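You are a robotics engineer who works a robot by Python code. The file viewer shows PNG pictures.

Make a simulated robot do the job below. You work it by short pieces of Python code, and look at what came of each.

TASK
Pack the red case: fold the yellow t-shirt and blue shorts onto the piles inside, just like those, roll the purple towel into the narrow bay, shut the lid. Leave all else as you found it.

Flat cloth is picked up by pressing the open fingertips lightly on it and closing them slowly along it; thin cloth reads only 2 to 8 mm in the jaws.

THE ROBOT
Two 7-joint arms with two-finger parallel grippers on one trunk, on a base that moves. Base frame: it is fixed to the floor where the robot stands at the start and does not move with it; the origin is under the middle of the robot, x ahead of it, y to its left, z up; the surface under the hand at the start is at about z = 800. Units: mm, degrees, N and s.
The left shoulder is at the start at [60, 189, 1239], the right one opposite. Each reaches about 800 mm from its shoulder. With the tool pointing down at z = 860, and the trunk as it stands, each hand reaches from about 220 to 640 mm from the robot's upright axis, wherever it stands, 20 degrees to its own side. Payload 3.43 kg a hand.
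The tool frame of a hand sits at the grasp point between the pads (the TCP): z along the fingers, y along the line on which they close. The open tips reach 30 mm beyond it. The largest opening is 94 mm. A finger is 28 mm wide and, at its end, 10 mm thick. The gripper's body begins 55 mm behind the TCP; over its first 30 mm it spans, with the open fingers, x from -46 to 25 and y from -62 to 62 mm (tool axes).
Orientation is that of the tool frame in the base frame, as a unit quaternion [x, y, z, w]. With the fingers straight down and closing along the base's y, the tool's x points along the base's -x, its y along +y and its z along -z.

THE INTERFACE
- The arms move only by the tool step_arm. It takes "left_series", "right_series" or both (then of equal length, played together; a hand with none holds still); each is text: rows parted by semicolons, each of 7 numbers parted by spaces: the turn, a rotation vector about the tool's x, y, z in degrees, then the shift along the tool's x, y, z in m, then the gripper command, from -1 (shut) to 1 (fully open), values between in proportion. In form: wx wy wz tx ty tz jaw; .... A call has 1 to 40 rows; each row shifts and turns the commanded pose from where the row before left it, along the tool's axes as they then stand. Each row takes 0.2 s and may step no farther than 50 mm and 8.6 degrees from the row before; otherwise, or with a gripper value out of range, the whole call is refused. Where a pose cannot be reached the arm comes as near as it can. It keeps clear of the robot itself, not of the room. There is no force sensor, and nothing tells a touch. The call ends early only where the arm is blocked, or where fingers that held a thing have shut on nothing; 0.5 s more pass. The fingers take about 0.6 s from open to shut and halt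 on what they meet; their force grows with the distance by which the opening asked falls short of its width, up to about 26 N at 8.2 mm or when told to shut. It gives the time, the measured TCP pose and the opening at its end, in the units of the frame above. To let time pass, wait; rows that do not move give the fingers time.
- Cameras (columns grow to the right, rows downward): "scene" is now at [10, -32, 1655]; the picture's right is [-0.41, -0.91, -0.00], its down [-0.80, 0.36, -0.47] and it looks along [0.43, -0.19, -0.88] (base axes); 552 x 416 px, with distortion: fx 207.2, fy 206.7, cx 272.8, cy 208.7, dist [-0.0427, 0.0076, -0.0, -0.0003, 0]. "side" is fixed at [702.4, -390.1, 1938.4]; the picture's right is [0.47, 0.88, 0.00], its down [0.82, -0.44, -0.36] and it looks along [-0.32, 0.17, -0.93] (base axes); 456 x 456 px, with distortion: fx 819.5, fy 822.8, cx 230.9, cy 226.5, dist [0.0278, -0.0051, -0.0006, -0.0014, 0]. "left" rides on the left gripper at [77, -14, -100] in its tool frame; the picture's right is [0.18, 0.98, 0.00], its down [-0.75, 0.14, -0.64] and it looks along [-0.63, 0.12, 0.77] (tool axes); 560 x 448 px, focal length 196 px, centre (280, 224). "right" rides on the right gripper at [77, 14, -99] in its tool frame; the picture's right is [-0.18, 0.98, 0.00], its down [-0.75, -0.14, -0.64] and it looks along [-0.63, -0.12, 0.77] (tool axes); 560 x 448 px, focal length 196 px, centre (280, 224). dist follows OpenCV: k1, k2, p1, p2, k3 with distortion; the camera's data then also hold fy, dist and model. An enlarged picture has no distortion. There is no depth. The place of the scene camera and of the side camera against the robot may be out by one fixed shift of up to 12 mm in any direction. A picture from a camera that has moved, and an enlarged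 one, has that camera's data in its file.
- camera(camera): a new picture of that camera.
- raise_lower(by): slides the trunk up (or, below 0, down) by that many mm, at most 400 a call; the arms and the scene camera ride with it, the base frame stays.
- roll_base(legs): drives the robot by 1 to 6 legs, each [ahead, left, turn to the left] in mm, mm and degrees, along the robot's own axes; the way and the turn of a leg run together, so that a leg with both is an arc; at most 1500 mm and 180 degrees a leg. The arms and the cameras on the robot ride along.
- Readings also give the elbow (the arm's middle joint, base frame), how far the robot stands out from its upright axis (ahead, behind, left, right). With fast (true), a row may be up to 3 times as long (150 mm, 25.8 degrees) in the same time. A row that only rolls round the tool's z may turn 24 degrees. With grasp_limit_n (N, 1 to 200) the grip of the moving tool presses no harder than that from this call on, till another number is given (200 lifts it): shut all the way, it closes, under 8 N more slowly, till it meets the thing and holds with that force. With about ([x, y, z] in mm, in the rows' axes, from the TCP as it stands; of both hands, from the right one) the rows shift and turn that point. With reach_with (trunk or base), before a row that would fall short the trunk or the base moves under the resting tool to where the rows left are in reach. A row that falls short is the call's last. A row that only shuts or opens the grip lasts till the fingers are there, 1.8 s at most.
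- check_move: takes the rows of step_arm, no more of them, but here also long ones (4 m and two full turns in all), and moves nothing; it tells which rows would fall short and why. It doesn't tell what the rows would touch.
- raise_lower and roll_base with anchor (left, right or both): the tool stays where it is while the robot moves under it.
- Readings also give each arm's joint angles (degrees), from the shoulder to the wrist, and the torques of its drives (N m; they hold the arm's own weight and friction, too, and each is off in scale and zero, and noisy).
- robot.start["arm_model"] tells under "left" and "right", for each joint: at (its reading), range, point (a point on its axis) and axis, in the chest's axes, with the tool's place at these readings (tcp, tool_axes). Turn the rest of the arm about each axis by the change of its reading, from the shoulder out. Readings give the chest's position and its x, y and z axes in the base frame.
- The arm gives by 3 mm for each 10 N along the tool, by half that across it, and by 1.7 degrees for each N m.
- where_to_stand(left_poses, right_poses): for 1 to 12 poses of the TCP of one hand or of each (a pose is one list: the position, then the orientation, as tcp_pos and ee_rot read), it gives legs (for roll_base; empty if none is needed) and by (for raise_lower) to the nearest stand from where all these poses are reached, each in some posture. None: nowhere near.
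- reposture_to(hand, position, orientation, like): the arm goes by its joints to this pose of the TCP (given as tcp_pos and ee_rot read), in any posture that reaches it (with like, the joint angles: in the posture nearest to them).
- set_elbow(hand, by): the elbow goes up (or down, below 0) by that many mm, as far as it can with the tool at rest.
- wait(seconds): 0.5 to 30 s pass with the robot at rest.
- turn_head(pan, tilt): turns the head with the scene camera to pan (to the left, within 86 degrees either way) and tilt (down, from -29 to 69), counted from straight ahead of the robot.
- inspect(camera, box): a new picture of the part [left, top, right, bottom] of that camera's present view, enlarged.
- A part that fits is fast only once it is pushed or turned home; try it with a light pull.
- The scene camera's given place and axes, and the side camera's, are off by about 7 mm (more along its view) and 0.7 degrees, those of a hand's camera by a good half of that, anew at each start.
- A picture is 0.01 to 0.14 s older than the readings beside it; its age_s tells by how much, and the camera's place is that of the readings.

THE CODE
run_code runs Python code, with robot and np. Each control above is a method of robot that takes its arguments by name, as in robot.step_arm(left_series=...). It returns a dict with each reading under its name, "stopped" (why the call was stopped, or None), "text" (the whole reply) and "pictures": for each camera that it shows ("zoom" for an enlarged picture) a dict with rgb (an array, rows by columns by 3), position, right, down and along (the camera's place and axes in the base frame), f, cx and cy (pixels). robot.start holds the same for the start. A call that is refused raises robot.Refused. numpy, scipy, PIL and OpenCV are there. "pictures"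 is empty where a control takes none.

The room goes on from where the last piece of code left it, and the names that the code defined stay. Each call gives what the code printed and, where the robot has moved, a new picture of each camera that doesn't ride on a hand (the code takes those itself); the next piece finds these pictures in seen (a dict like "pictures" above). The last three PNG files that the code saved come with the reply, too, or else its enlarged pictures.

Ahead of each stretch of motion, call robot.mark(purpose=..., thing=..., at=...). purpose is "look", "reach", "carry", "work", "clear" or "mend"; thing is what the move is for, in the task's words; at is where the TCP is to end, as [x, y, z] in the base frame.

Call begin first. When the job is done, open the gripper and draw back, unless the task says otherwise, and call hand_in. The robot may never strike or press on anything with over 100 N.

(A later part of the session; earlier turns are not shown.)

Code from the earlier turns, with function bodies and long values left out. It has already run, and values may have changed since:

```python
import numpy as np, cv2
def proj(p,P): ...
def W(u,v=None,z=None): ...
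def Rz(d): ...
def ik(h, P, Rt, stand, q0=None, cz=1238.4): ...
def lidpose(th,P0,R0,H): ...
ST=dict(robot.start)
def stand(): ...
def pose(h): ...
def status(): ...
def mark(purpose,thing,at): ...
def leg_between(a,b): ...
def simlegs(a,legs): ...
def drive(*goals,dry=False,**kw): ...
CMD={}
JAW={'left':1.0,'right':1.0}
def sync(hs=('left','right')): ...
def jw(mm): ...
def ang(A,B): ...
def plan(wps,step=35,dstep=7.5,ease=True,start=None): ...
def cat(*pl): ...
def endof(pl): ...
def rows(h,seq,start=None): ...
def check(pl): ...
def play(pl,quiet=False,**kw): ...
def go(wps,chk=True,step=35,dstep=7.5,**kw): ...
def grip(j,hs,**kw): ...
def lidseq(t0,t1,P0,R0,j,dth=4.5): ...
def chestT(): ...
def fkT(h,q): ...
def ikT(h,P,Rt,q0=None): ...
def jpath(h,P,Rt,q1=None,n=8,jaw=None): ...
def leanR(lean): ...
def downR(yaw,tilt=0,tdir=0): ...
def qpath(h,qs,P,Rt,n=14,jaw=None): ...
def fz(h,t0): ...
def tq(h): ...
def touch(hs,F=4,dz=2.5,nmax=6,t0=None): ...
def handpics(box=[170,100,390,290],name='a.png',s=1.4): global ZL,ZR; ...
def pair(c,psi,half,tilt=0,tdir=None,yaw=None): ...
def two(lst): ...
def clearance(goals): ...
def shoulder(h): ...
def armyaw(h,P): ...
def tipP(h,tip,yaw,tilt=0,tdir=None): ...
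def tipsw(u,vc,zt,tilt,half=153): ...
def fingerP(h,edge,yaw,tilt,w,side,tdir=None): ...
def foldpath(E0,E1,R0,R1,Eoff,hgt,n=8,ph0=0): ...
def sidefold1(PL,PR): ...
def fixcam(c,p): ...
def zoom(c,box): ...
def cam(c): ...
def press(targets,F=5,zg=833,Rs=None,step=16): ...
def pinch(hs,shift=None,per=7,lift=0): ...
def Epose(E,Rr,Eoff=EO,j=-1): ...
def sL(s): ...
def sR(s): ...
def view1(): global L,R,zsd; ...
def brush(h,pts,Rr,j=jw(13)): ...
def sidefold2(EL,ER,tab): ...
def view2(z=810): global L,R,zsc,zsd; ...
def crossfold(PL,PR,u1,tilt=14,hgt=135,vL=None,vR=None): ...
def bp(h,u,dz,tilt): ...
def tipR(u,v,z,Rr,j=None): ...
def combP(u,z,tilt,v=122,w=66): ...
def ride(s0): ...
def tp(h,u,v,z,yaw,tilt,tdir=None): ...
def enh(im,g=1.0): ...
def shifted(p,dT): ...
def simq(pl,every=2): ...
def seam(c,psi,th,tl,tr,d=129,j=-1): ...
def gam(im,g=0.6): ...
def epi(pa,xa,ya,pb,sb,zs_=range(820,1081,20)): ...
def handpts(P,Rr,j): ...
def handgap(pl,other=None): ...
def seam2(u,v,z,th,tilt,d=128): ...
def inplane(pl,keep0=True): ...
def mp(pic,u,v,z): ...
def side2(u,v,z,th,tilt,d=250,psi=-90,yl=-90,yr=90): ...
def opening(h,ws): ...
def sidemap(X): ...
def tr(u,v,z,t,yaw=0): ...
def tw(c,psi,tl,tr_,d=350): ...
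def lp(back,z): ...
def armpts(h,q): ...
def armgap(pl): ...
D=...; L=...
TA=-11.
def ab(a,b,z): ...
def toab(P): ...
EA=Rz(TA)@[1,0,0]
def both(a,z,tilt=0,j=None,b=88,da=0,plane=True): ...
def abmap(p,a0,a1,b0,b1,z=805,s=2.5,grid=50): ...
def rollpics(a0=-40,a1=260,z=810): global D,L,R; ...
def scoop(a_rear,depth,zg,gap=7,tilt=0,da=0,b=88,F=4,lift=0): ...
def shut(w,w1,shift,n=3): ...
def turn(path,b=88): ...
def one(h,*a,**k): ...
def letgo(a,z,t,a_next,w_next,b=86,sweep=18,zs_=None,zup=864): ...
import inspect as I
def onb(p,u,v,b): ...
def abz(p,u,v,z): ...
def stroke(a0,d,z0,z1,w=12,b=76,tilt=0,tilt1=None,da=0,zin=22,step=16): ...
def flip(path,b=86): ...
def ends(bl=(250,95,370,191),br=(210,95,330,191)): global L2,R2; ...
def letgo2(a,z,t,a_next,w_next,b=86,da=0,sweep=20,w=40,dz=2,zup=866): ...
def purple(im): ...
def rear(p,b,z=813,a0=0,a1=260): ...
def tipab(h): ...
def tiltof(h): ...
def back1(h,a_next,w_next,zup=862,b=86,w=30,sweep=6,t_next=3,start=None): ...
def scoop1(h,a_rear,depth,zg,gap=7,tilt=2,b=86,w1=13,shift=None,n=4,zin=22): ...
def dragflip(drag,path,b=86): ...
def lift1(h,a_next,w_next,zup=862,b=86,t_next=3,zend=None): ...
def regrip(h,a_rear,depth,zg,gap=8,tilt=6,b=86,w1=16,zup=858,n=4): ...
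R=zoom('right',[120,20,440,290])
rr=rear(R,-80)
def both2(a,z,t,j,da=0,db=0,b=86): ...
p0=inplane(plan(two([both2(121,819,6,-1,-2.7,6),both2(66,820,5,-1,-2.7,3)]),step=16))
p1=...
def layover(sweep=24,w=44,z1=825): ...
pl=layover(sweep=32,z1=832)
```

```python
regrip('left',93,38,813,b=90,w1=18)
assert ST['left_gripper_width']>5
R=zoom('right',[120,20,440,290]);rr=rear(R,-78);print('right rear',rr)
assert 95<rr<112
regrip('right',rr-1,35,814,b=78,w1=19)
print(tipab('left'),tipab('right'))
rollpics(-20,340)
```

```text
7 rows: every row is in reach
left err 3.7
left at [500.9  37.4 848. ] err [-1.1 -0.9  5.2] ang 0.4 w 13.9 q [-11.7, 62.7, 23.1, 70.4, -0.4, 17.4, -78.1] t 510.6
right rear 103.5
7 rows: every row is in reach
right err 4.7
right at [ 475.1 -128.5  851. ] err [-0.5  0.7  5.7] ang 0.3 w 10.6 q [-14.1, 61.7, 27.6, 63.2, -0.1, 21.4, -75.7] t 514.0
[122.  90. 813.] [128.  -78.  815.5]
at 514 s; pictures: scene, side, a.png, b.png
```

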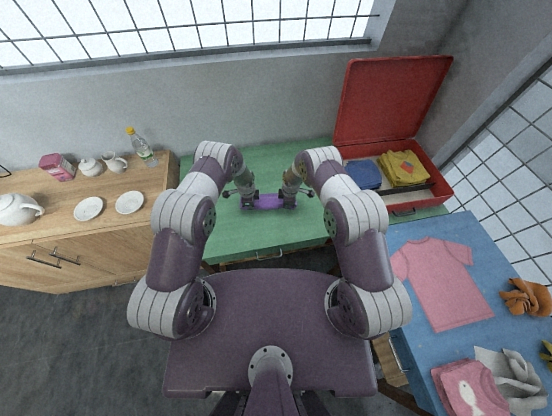

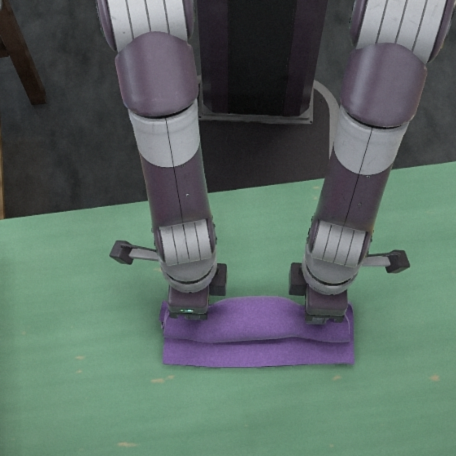

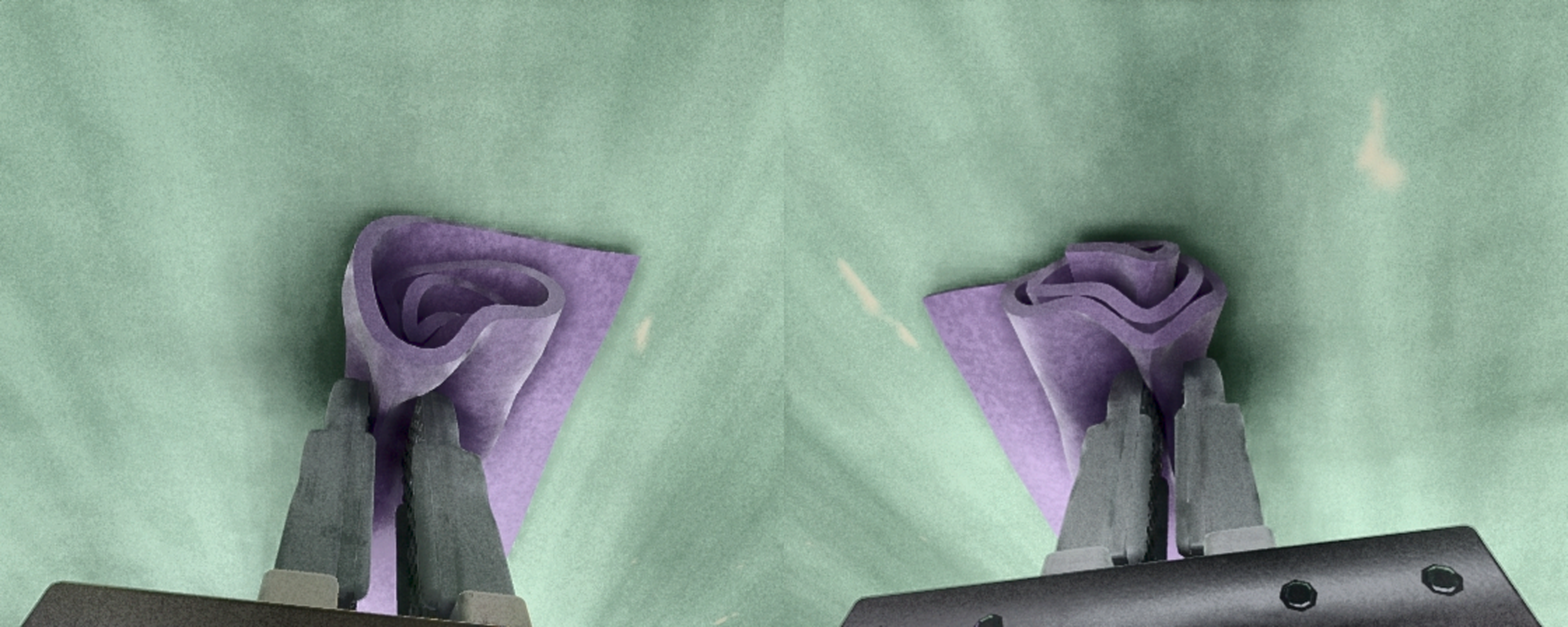

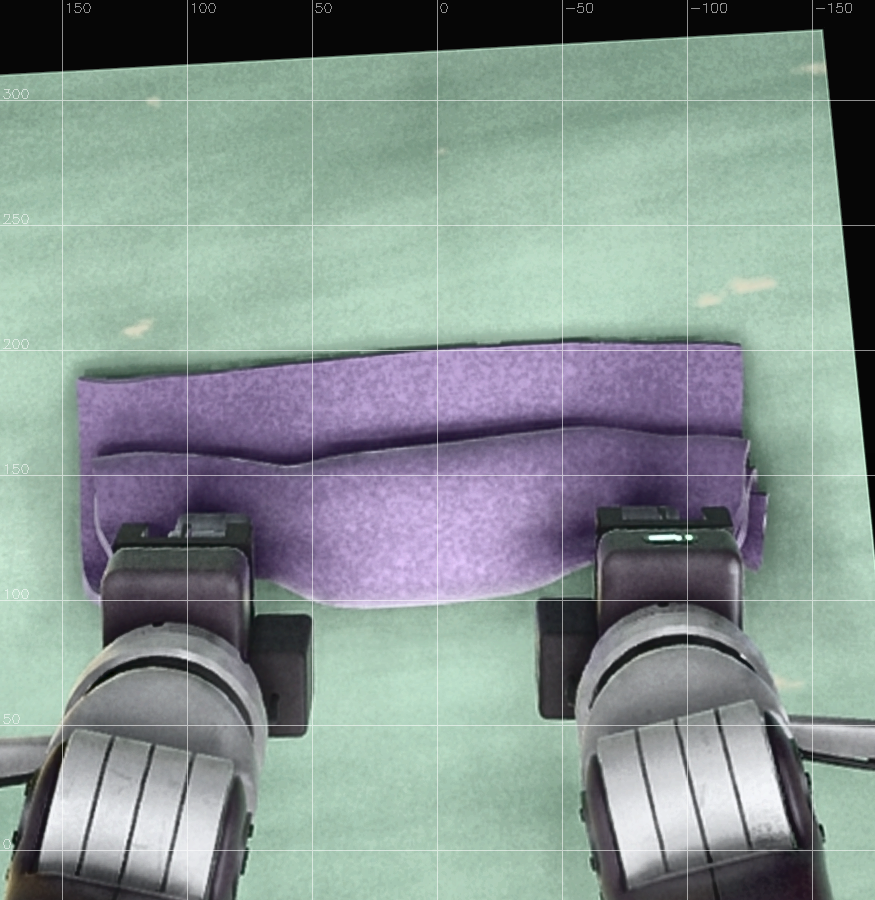

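```python
p0=inplane(plan(two([both2(120,822,6,-1,-3,6,84),both2(70,823,5,-1,-3,4,84)]),step=16))
p1=inplane(plan(two([both2(a,z,t,-1,-3,db,84) for a,z,t,db in[(75,836,2,4),(93,845,-3,6),(111,843,-7,7),(125,835,-9,8)]]),step=16,start=endof(p0)))
pl=cat(p0,p1)
print(check(pl),handgap(pl))
mark('work','purple towel',ab(127,92,865))
play(pl)
rollpics(-20,340)
ends((210,90,340,194),(225,90,355,194))
print('L',[rear(L,b) for b in(125,110,95,86,75,60)]);print('R',[rear(R,-b) for b in(120,110,95,86,75,60)])
```

```text
11 rows: every row is in reach
True [58, 58, 58, 57, 57, 56, 52, 48, 45, 43, 42]
left at [507.9  37.3 865.2] err [-1.8  0.1  0.6] ang 0.3 w 11.2 q [-11.4, 72.0, 13.1, 57.8, 0.1, 45.9, -78.9] t 516.7
right at [ 483.4 -126.1  867.7] err [-0.5  0.7  1.6] ang 0.2 w 8.9 q [-14.3, 72.4, 16.1, 50.8, 0.1, 49.5, -75.5] t 516.7
L [np.float64(95.0), np.float64(94.5), np.float64(93.0), np.float64(92.5), np.float64(91.5), np.float64(120.5)]
R [np.float64(112.5), np.float64(95.0), np.float64(96.5), np.float64(99.5), np.float64(101.5), np.float64(101.5)]
at 517 s; pictures: scene, side, a.png, b.png, c.png
```

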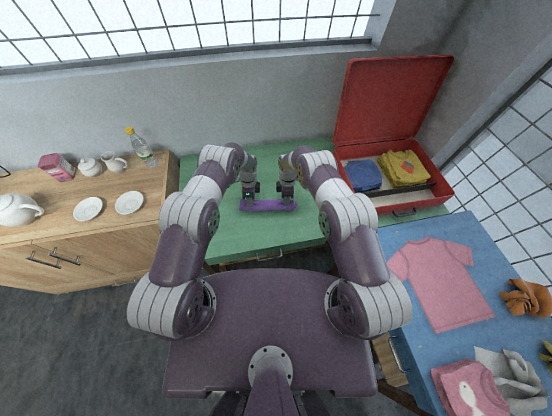

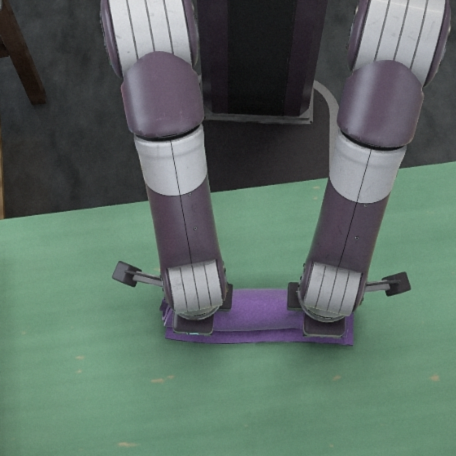

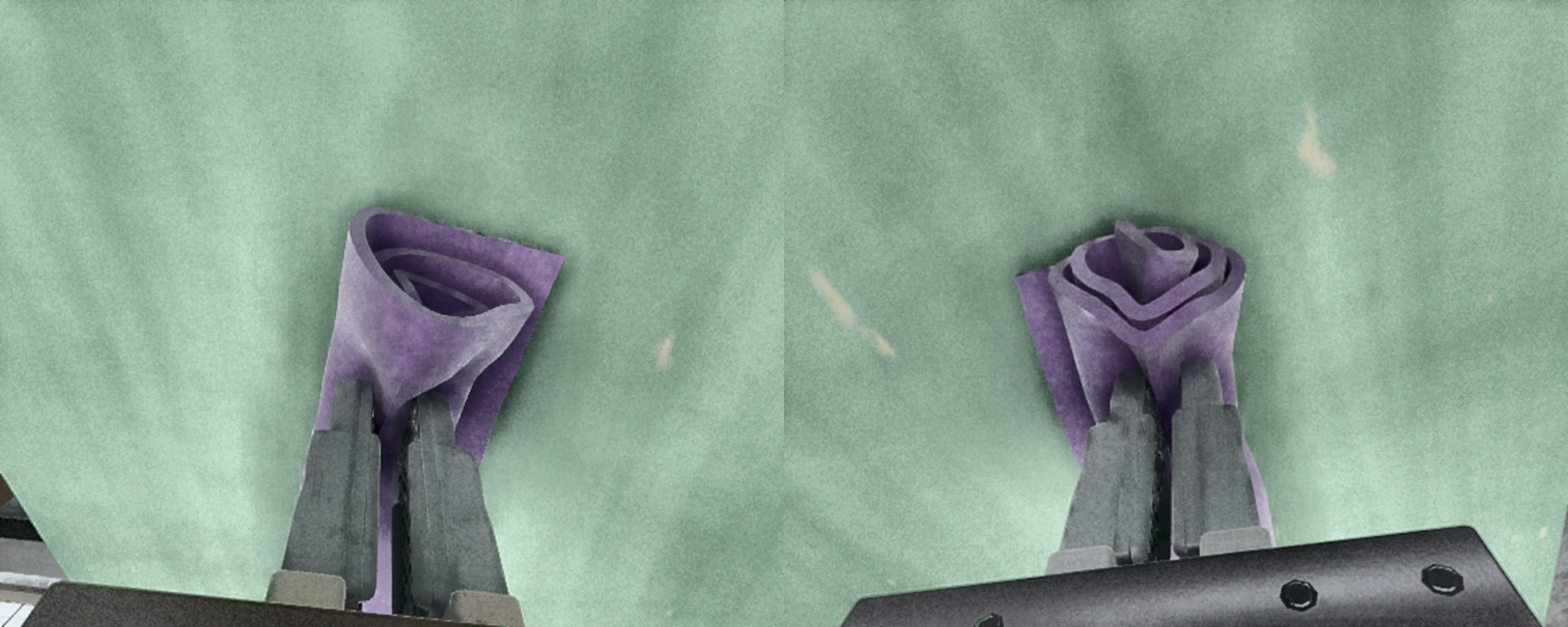

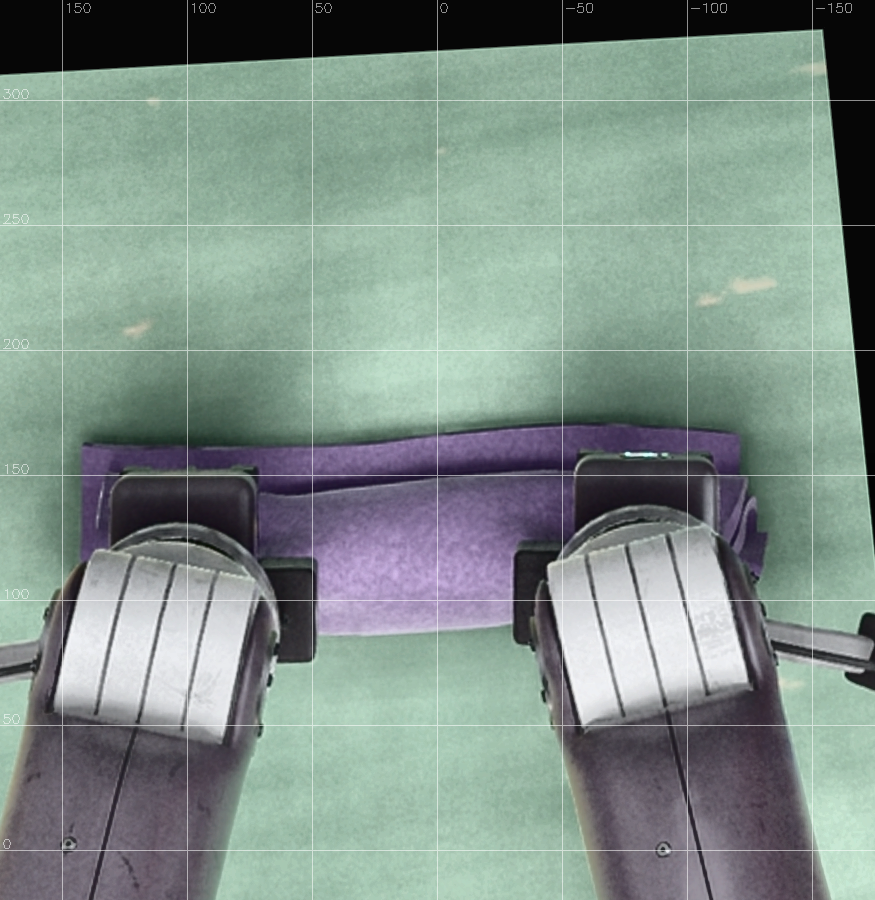

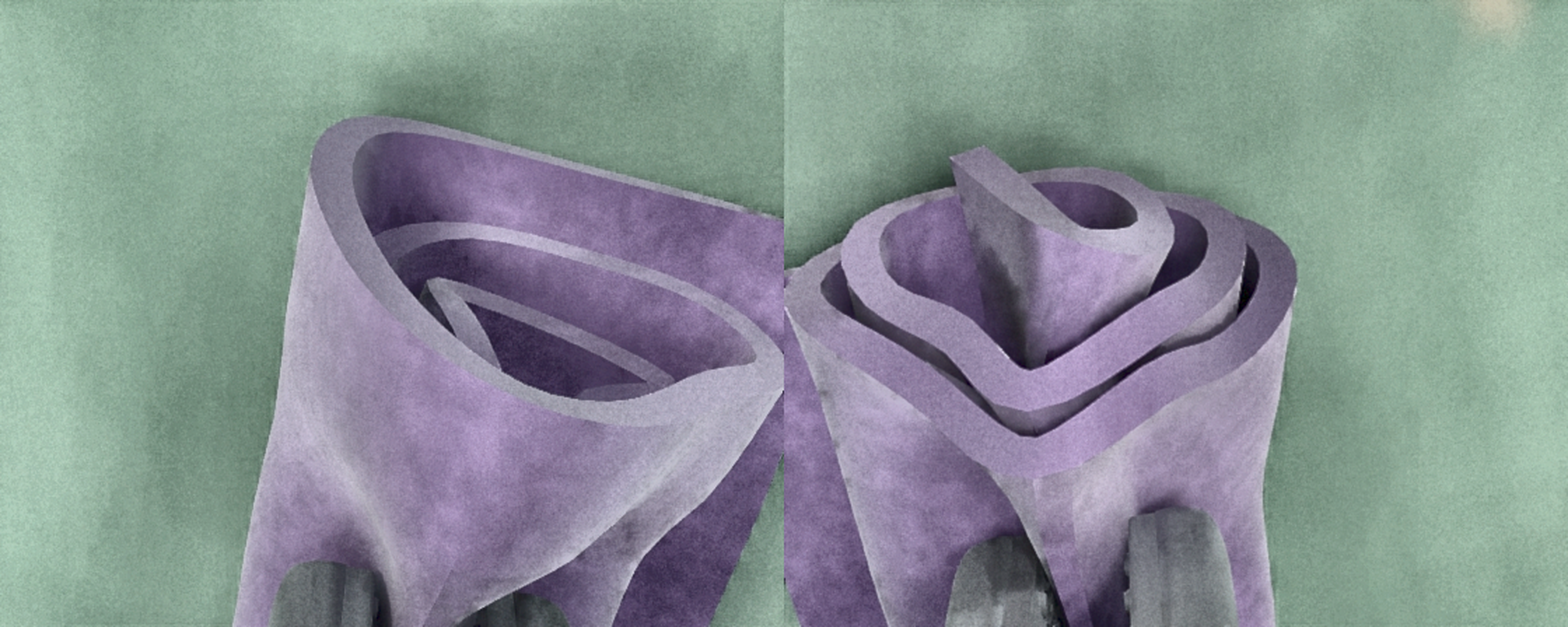

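```python
pl=layover(sweep=32,z1=836)
print(check(pl),handgap(pl))
mark('work','purple towel',ab(174,92,866))
play(pl)
rollpics(-20,340)
ends((180,85,315,193),(255,85,390,193))
print('L',[rear(L,b) for b in(125,110,95,86,75,60)]);print('R',[rear(R,-b) for b in(120,110,95,86,75,60)])
```

```text
6 rows: every row is in reach
True [43, 43, 43, 45, 47, 47]
left at [555.5  28.8 866.2] err [-0.   0.   0.3] ang 0.4 w 44.6 q [-10.4, 81.5, 3.4, 50.2, -0.3, 49.5, -79.6] t 518.3
right at [ 530.5 -136.   868. ] err [0.9 0.3 0.6] ang 0.4 w 43.9 q [-12.9, 84.3, 2.5, 44.5, 0.0, 53.4, -76.5] t 518.3
L [np.float64(105.5), np.float64(106.5), np.float64(107.5), np.float64(107.5), np.float64(107.0), np.float64(106.5)]
R [np.float64(127.0), np.float64(115.5), np.float64(116.0), np.float64(116.0), np.float64(117.5), np.float64(117.5)]
at 518 s; pictures: scene, side, a.png, b.png, c.png
```

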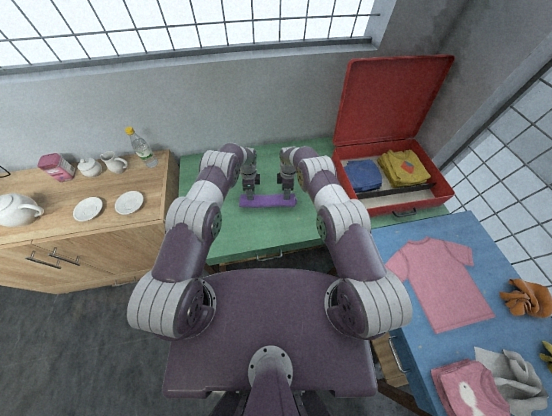

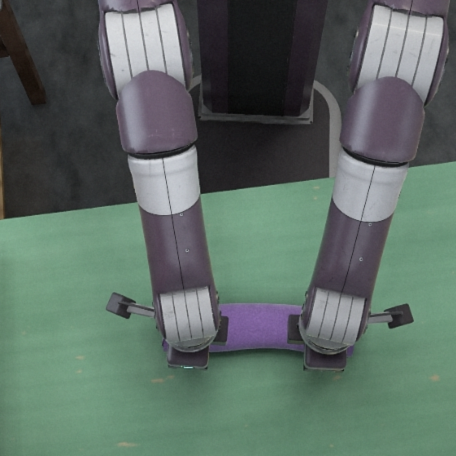

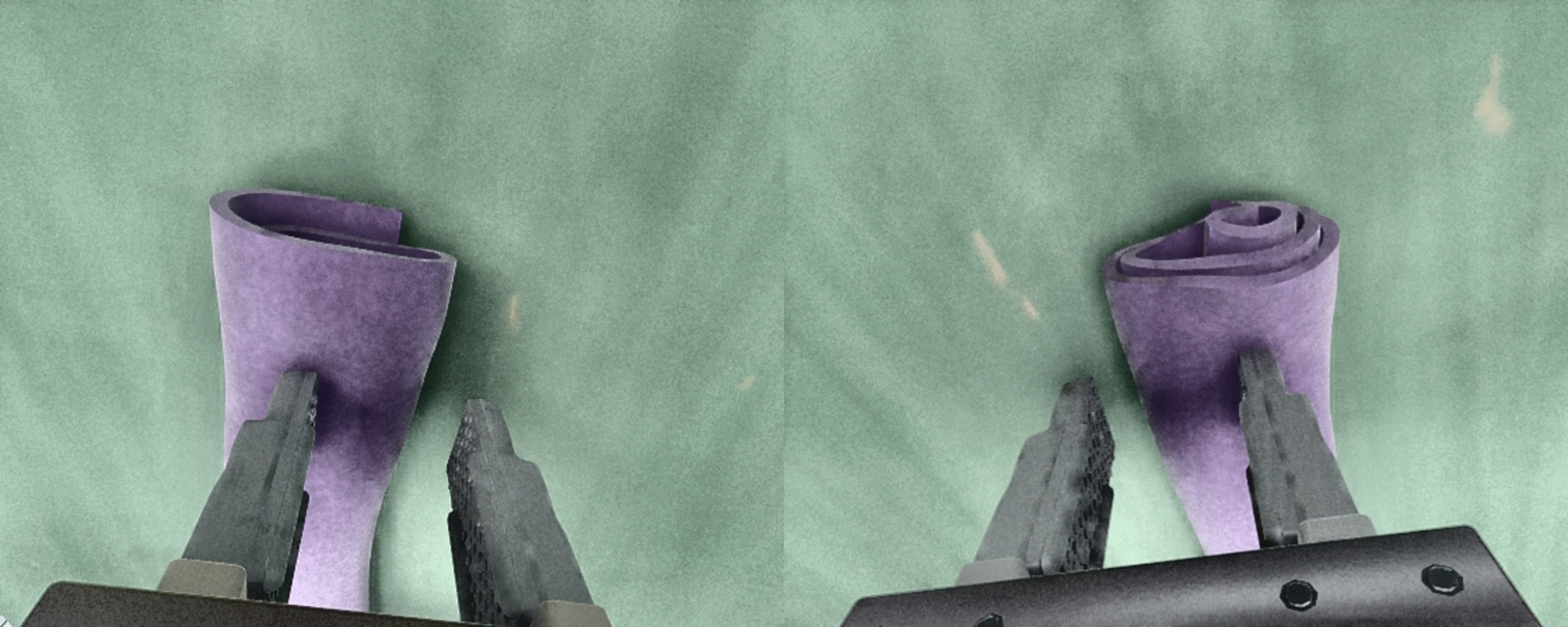

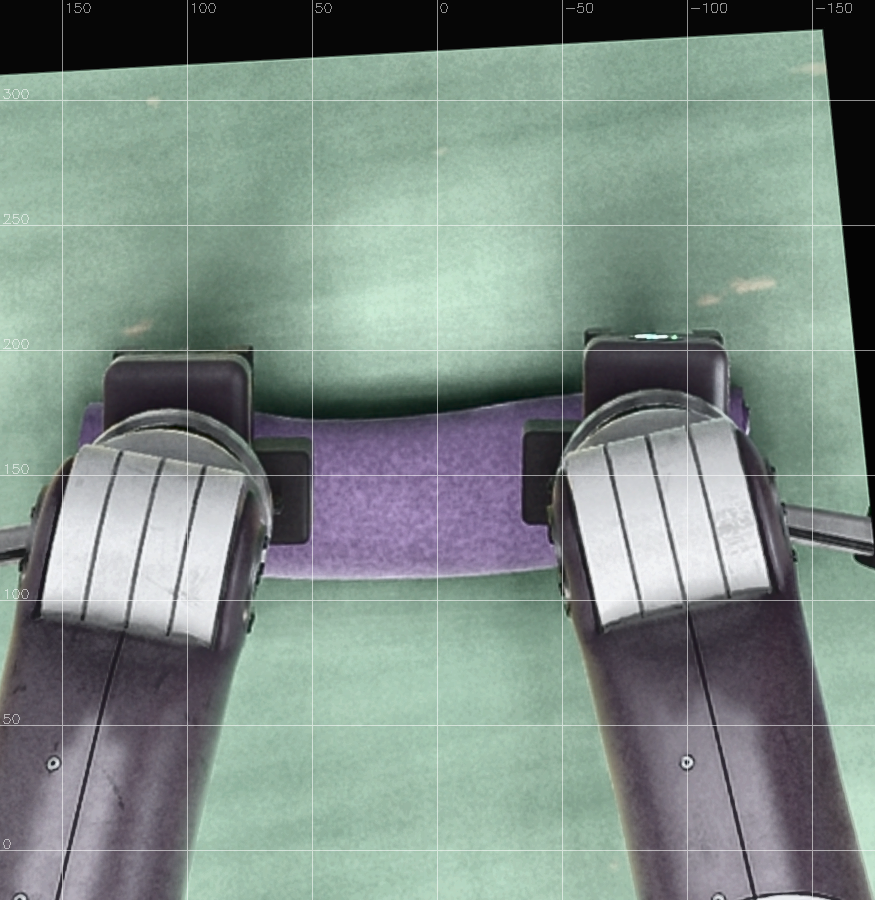

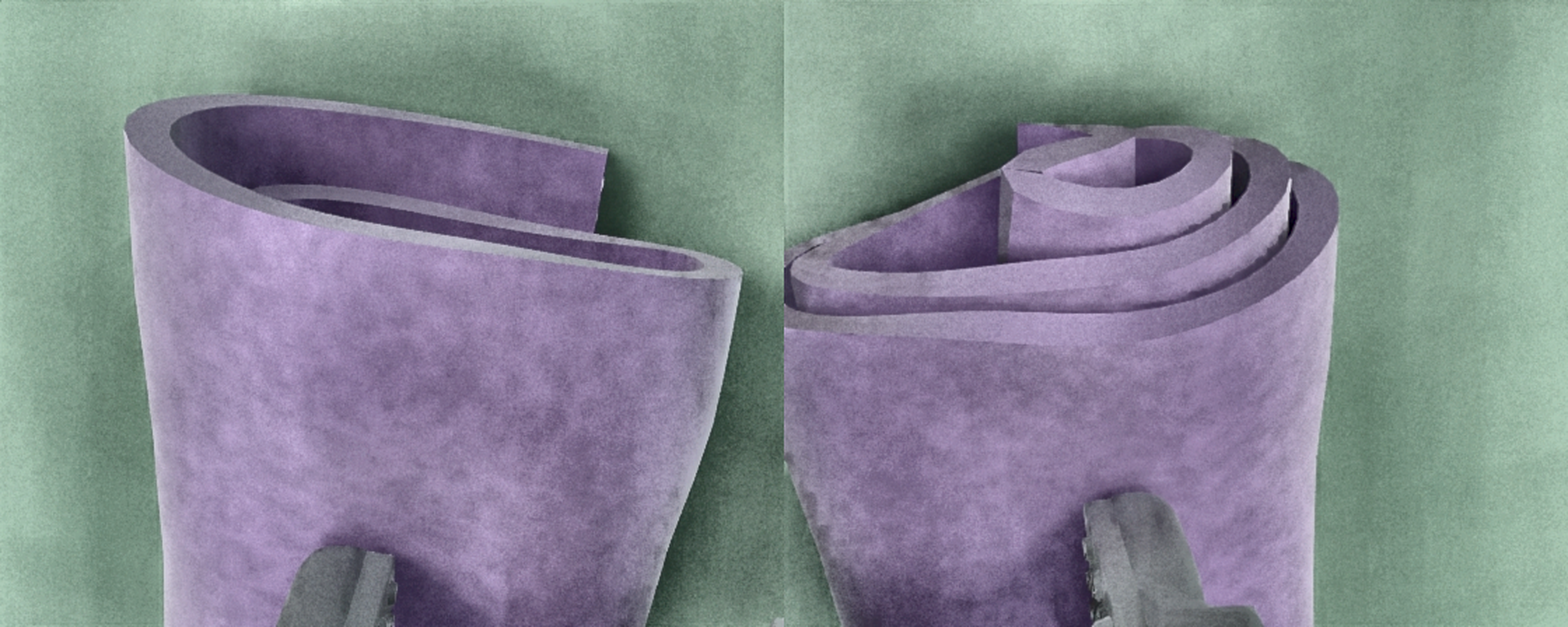

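```python
def span(p,b,z=823,a0=40,a1=260):
    A=np.arange(a0,a1,0.5);m=purple(p['rgb']);uv=proj(p,np.array([W(ab(a,b,z)) for a in A])).round().astype(int)
    ok=(uv[:,0]>=0)&(uv[:,0]<m.shape[1])&(uv[:,1]>=0)&(uv[:,1]<m.shape[0]);v=np.zeros(len(A),bool);v[ok]=m[uv[ok,1],uv[ok,0]]
    v=np.convolve(v,np.ones(8),'valid')>=8
    return (float(A[np.argmax(v)]),float(A[len(v)-1-np.argmax(v[::-1])+7])) if v.any() else None
print('L',[(b,span(L,b)) for b in(125,110,95,82,70)]);print('R',[(b,span(R,-b)) for b in(110,95,82,70,60)]);print('D',[(b,span(D,b)) for b in(40,20,0,-20)])
print(robot.start['arm_model']['left'])
```

```text
L [(125, (109.0, 181.0)), (110, (110.5, 180.0)), (95, (111.5, 178.5)), (82, (111.5, 178.5)), (70, (110.5, 177.0))]
R [(110, (119.0, 190.0)), (95, (119.5, 190.0)), (82, (121.0, 189.0)), (70, (120.5, 188.0)), (60, (121.0, 187.5))]
D [(40, (112.5, 174.5)), (20, (113.0, 175.0)), (0, (113.0, 177.5)), (-20, (115.0, 180.5))]
{'at': [-27.11, 43.89, 4.16, 95.03, -0.29, 37.3, 27.11], 'range': [[-129.0, 129.0], [-18.0, 155.0], [-26.0, 95.0], [2.0, 147.0], [-164.0, 164.0], [-115.0, 55.0], [-172.0, 172.0]], 'point': [[58.3, 189.9, -99.7], [58.1, 190.0, 0.3], [155.9, 140.0, 114.9], [281.6, 75.7, 195.5], [352.6, 39.3, 147.3], [451.2, -11.2, 0.4], [451.0, -10.8, -69.6]], 'axis': [[-0.0015, 0.001, 1.0], [0.4557, 0.8902, -0.0002], [0.4557, 0.8902, -0.0002], [0.4557, 0.8902, -0.0002], [-0.5359, 0.2745, 0.7984], [0.4593, 0.8883, 0.0029], [0.0029, -0.0048, 1.0]], 'slides': [False, False, False, False, False, False, False], 'tcp': [450.6, -10.2, -204.6], 'tool_axes': [[-1.0, 0.0039, 0.003], [0.0039, 1.0, 0.0048], [-0.0029, 0.0048, -1.0]]}
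at 518 s; pictures: none, as the robot has not moved
```

```python
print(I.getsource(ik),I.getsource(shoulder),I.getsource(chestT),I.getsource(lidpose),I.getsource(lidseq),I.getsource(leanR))
for st in[(154,-178,-60),(150,-180,-50)]:
  for vc in(-590,-610,-640):
    o=[]
    for h,sg in(('left',1),('right',-1)):
        for z in(823,960):
            Rr=downR(-90*sg);P=np.array([400,vc+sg*76,z+30.]);q0=np.array(ST[h+'_joint angles']);q0[6]-=0
            q,e=ik(h,P,Rr,st,q0,1236)
            o.append((h[0],z,np.round(q).astype(int).tolist(),round(float(e),1)))
    print(st,vc,o)
print(clearance([(154,-178,-60)]),simlegs(stand(),[leg_between(stand(),(154,-178,-60))]))
```

```text
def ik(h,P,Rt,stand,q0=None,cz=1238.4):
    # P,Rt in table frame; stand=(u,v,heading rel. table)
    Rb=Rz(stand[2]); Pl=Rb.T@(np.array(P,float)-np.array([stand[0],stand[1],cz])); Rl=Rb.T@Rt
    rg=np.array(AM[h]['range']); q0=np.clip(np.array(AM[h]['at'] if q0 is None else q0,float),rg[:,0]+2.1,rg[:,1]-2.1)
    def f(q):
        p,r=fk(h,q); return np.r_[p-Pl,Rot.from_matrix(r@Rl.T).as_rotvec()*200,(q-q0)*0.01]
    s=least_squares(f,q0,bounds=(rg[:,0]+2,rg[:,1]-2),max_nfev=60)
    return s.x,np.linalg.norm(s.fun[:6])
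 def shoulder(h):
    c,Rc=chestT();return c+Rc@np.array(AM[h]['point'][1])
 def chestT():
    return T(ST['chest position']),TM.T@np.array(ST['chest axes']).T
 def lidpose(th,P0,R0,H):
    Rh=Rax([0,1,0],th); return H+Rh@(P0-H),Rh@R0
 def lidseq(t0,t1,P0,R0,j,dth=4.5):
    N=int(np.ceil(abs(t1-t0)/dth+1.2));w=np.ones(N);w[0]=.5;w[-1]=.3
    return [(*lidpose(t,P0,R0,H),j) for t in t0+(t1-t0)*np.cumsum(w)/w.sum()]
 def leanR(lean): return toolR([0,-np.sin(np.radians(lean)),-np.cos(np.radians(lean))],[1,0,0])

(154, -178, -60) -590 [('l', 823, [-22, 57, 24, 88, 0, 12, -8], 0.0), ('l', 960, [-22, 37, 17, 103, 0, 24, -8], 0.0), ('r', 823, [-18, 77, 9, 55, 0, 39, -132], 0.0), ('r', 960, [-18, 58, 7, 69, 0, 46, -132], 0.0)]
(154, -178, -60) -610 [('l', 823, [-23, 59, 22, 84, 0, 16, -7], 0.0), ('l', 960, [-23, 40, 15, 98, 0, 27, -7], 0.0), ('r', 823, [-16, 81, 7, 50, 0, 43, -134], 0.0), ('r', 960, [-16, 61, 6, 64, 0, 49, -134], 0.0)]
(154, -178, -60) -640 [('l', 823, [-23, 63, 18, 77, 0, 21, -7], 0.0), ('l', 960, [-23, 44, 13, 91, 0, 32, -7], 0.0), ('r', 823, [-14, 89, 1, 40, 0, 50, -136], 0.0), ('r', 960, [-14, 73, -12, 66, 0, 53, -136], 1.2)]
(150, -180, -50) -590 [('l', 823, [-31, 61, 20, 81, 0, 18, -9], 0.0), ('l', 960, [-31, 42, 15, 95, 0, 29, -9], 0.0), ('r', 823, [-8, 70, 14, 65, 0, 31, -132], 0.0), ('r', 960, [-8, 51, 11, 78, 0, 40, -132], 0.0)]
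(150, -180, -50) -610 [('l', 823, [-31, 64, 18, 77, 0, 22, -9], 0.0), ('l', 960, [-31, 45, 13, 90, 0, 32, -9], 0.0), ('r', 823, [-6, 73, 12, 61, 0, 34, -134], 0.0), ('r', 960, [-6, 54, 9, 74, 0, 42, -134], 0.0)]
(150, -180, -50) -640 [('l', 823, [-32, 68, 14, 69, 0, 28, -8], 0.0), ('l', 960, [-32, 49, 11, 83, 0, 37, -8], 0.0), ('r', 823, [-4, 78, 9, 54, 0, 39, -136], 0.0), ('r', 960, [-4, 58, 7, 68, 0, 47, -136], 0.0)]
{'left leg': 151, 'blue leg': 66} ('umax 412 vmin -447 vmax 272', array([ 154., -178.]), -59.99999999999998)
at 518 s; pictures: none, as the robot has not moved
```

```python
YR=TA+3.4
def vp(h,a,b,z,j,yaw=YR):
    sg=1 if h=='left' else -1;return (ab(a,b,z+30+(0 if h=='left' else 1.5)),downR(yaw-90*sg),j)
def straddle(h,ac,b,z=812):
    a,b0,z0=tipab(h)
    return inplane(plan({h:[one(h,a-2,856,-3,jw(52),abs(b0)),vp(h,(a+ac)/2-4,(b+b0)/2,866,jw(80)),vp(h,ac,b,852,jw(88)),vp(h,ac,b,z,jw(88))]},step=22))
plL=straddle('left',145,83);plR=straddle('right',154,-71)
nL,nR=len(plL['left']),len(plR['right']);k=nL-1
hold=lambda h,n,s=None:[(CMD[h][0],CMD[h][1],JAW[h]) if s is None else s]*n
pl={'left':plL['left']+hold('left',k+nR-nL,plL['left'][-1]),'right':hold('right',k)+plR['right']}
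print(check(pl),handgap(pl))
mark('reach','purple towel',ab(145,83,842))
play(pl)
rollpics(-20,340)
```

```text
11 rows: every row is in reach
True [48, 50, 49, 46, 48, 50, 53, 46, 41, 38, 38]
left at [525.7  25.7 841.5] err [-0.4 -0.2 -0.5] ang 0.3 w 87.8 q [-11.8, 74.6, 11.1, 61.2, 0.3, 33.0, -75.5] t 520.8
right at [ 505.7 -126.6  844.7] err [0.1 0.5 1.2] ang 0.2 w 88.4 q [-14.2, 76.2, 10.8, 56.3, -0.3, 36.6, -78.6] t 520.8
at 521 s; pictures: scene, side, a.png, b.png
```

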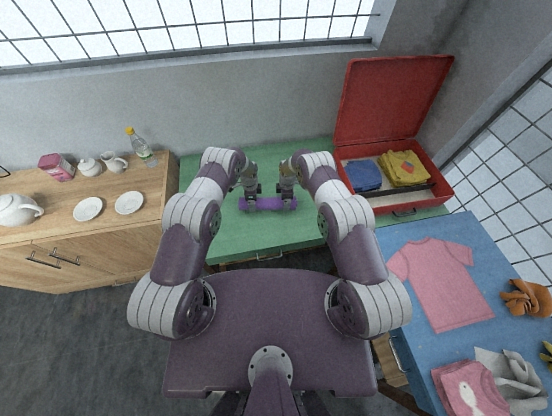

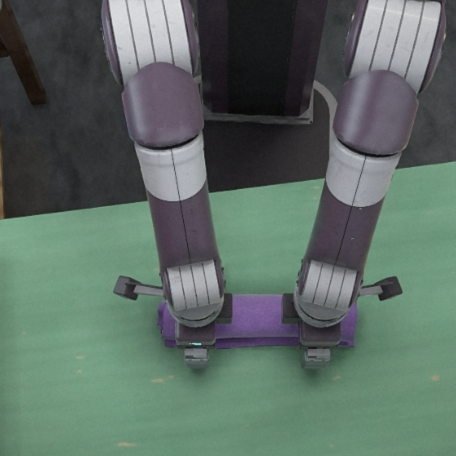

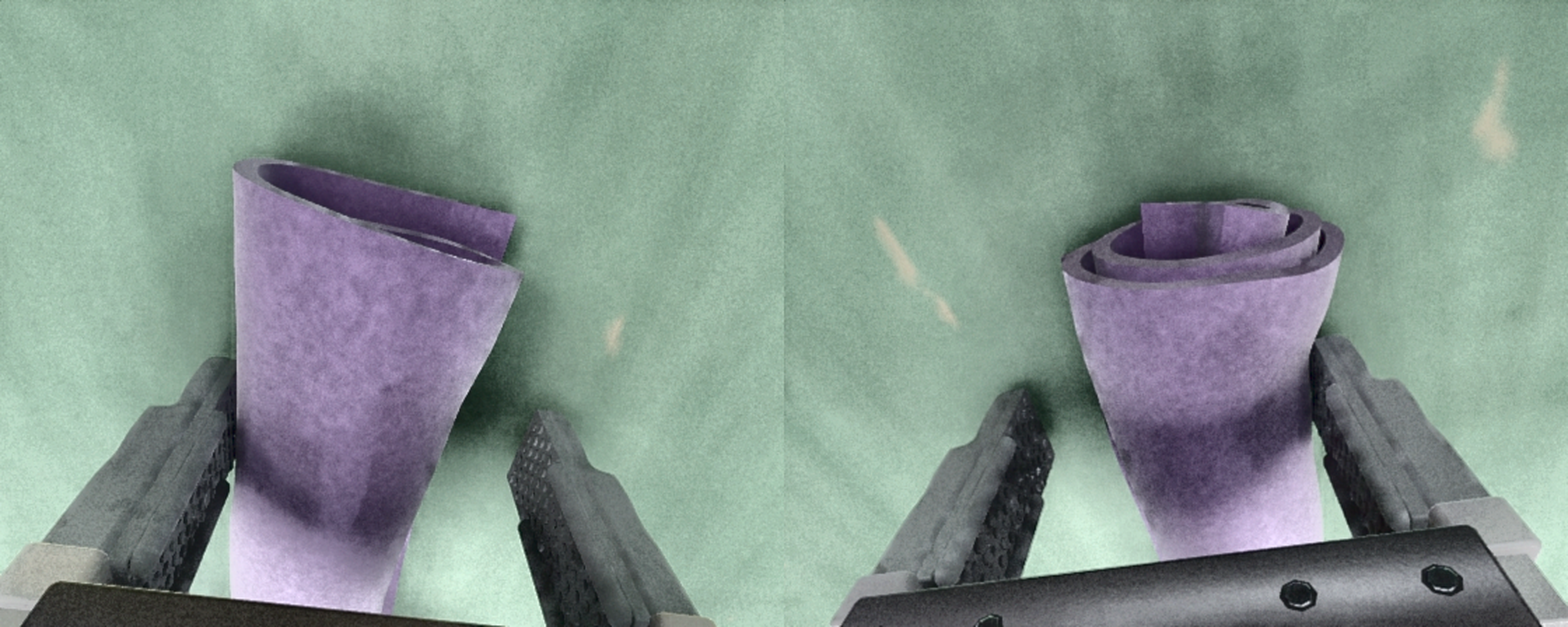

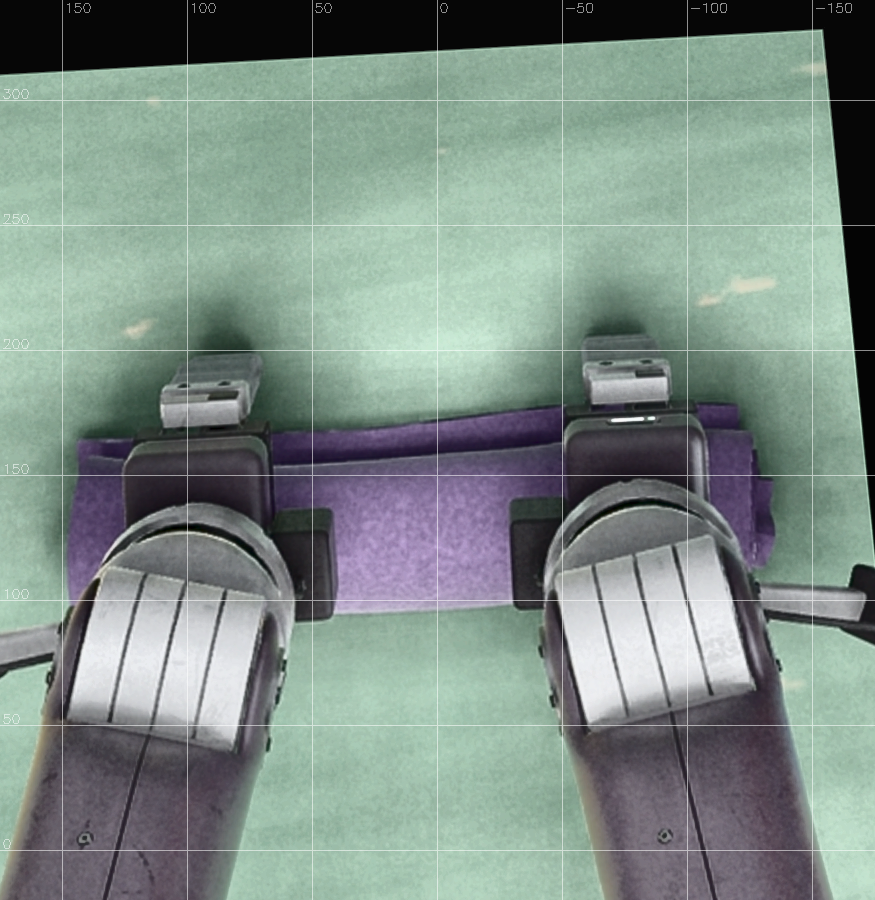

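```python
ER=Rz(YR)@np.array([1.,0,0])
pl={}
for h,z in(('left',830.0),('right',833.0)):
    P0=CMD[h][0].copy();P1=P0.copy();P1[2]=z
    s=[((P0+P1)/2+[0,0,-2],CMD[h][1],jw(88)),(P1,CMD[h][1],jw(88))]
    for w,sh in[(76,-6),(64,-11),(52,-13),(41,-14),(31,-15)]: s.append((P1+ER*sh,CMD[h][1],jw(w)))
    s.append((P1+ER*-16+[0,0,1],CMD[h][1],-1))
    pl[h]=s
print(check(pl))
mark('reach','purple towel',pl['left'][-1][0])
play(pl)
rollpics(-20,340)
ends((215,85,345,189),(215,85,345,189))
```

```text
8 rows: every row is in reach
True
left at [509.9  26.9 831.9] err [-0.4 -1.   0.9] ang 0.5 w 22.4 q [-12.4, 73.1, 13.5, 64.2, 0.6, 28.7, -75.2] t 523.5
right at [ 490.5 -124.1  836.4] err [0.8 0.9 2.4] ang 0.4 w 21.1 q [-14.5, 74.0, 13.5, 59.9, 0.0, 32.0, -78.4] t 523.5
at 523 s; pictures: scene, side, a.png, b.png, c.png
```

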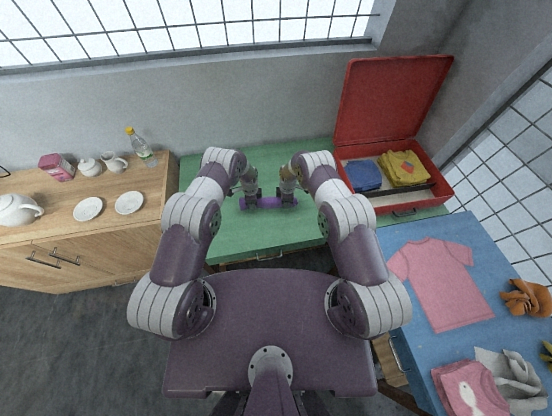

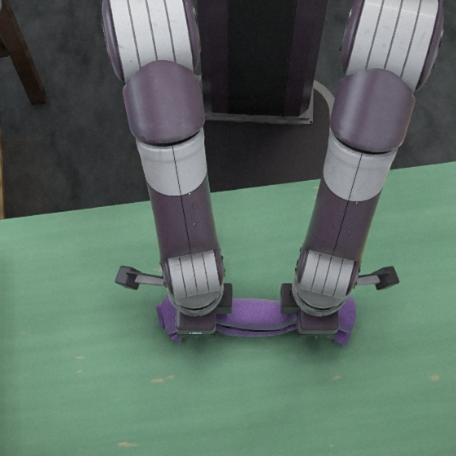

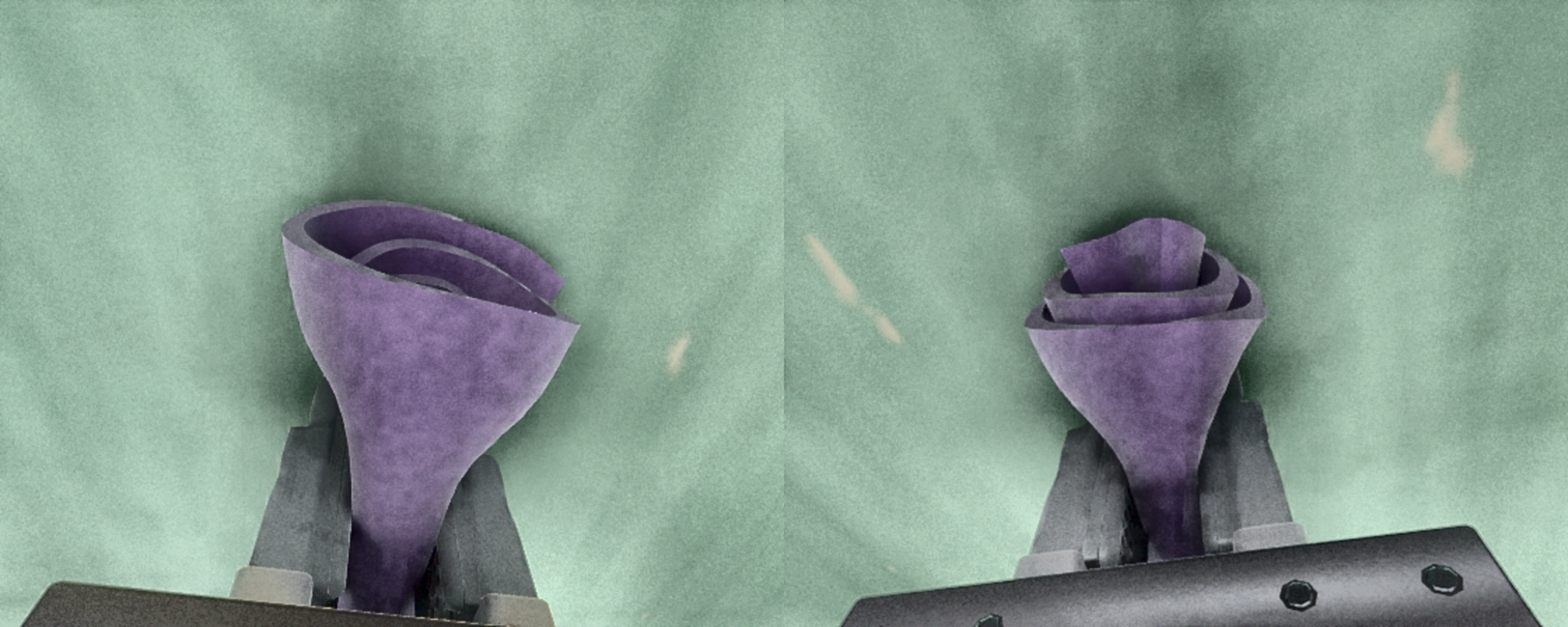

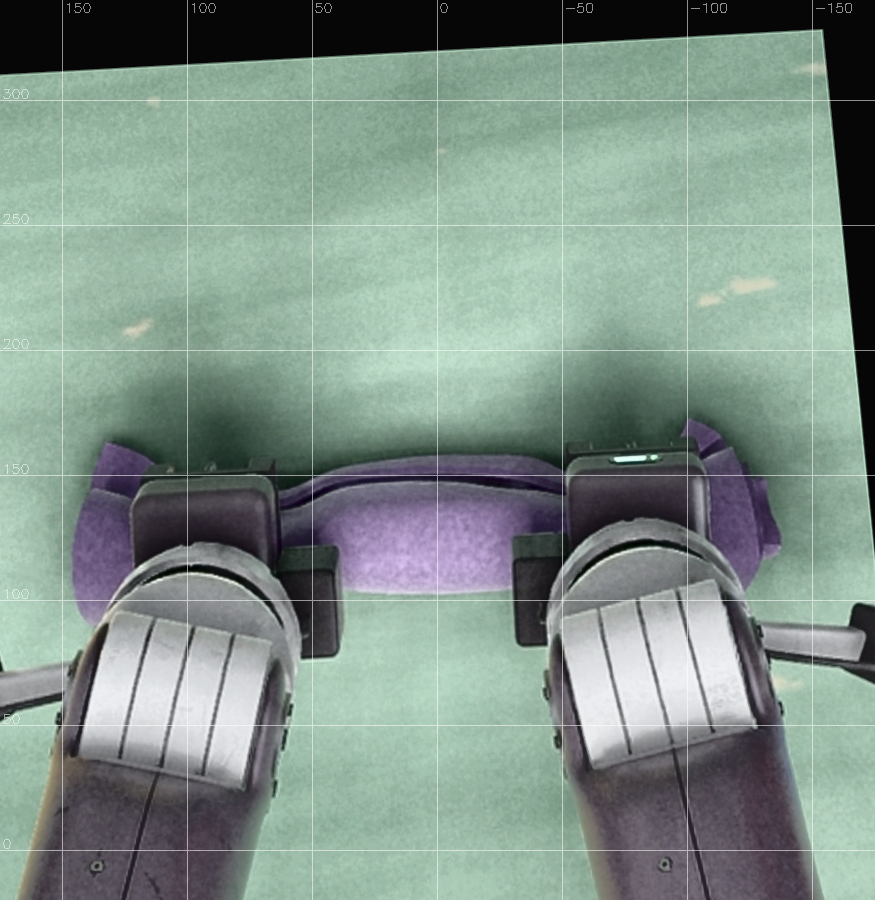

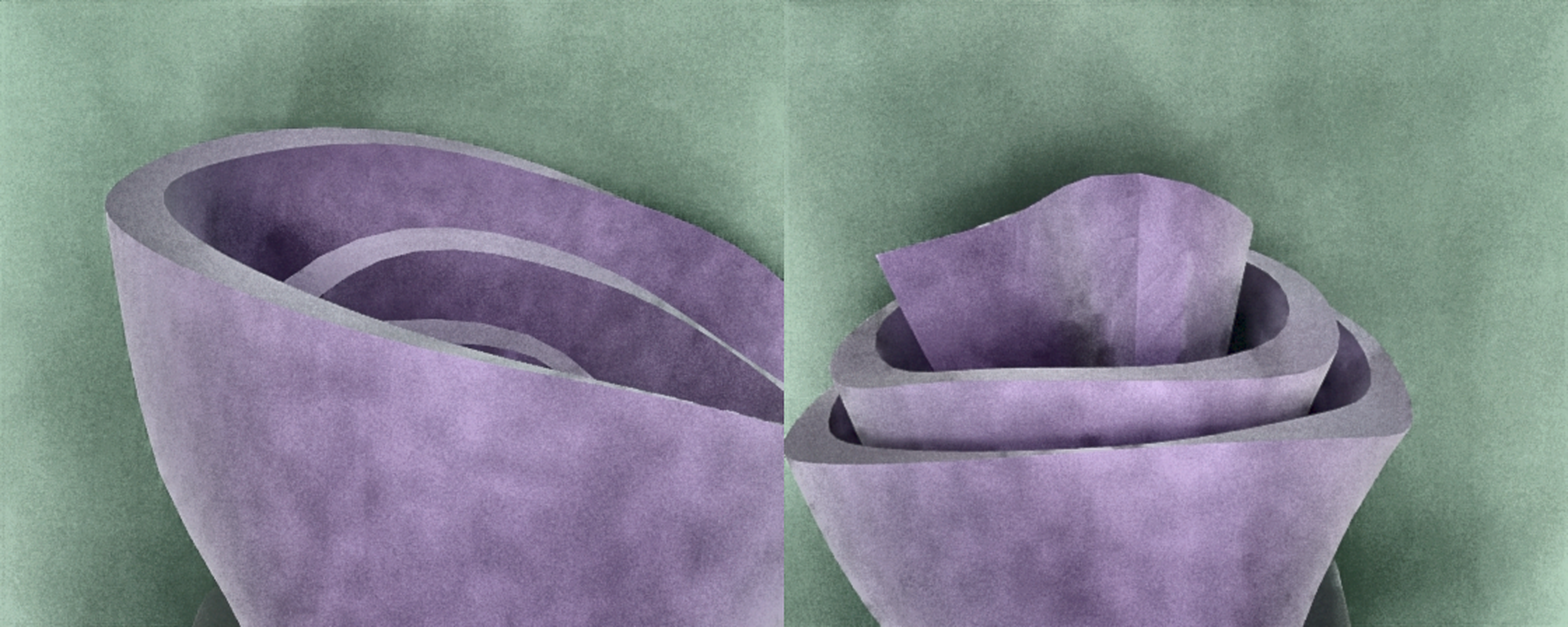

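```python
PL,PR=CMD['left'][0],CMD['right'][0];C0=(PL+PR)/2;HALF=np.linalg.norm((PL-PR)[:2])/2;print(C0,HALF,np.degrees(np.arctan2(*(PL-PR)[[1,0]]))-90)
def pair(c,yaw,j=-1,tilt=0,dz=1.5):
    out=[]
    for h,sg in(('left',1),('right',-1)):
        out.append((np.array(c,float)+Rz(yaw)@[0,sg*HALF,0]+[0,0,-sg*dz],downR(yaw-90*sg,tilt,yaw),j))
    return tuple(out)
ST2=(154,-178,-60);s0=stand()
rel=Rz(60)@np.array([405-154,-598+178,0.]);c1=np.array([s0[0],s0[1],0])+Rz(s0[2])@rel;y1=60+s0[2];print(c1,y1)
wp=[pair([C0[0],C0[1],862],YR)]
for f in(0.25,0.5,0.75,1): wp.append(pair([*(C0[:2]+(c1[:2]-C0[:2])*f),862+(978-862)*min(1,f*1.15)**0.9],YR+(y1-YR)*f))
pl=plan(two(wp),step=28,dstep=6)
print(check(pl),handgap(pl),armgap(pl));simq(pl,3)
print([round(np.linalg.norm(a[0]-b[0]),1) for a,b in zip(pl['left'],pl['right'])])
```

```text
[500.  -48.5 832.5] 77.13138142157186 -7.6553496817341085
[457.3 -43.4   0. ] 49.4
12 rows: every row is in reach
True [38, 38, 37, 38, 38, 38, 38, 38, 38, 38, 38, 38] [154, 154, 153, 154, 154, 152, 150, 148, 144, 141, 136, 134]
left 0 [510.  28. 845.] [-12.  72.  13.  64.  -0.  31. -75.] 0.0
left 3 [481.  29. 898.] [-14.  59.  16.  78.  -0.  28. -59.] 0.0
left 6 [445.  25. 939.] [-16.  48.  19.  88.  -0.  25. -39.] 0.0
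left 9 [412.  14. 970.] [-20.  40.  20.  96.  -0.  24. -18.] 0.0
left 11 [399.   7. 976.] [-22.  38.  20.  98.  -0.  24.  -8.] 0.0
right 0 [ 490. -125.  848.] [-14.  74.  13.  60.   0.  34. -79.] 0.0
right 3 [ 498. -124.  901.] [-14.  66.  12.  64.   0.  38. -93.] 0.0
right 6 [ 508. -116.  942.] [ -15.   63.   10.   64.    0.   43. -110.] 0.0
right 9 [ 514. -102.  973.] [ -17.   61.    9.   64.    0.   47. -126.] 0.0
right 11 [516. -94. 980.] [ -17.   60.    8.   64.    0.   48. -133.] 0.0
[np.float64(154.3), np.float64(154.1), np.float64(153.4), np.float64(154.3), np.float64(154.5), np.float64(154.2), np.float64(154.4), np.float64(154.3), np.float64(154.3), np.float64(154.3), np.float64(154.3), np.float64(154.3)]
at 523 s; pictures: scene, side
```

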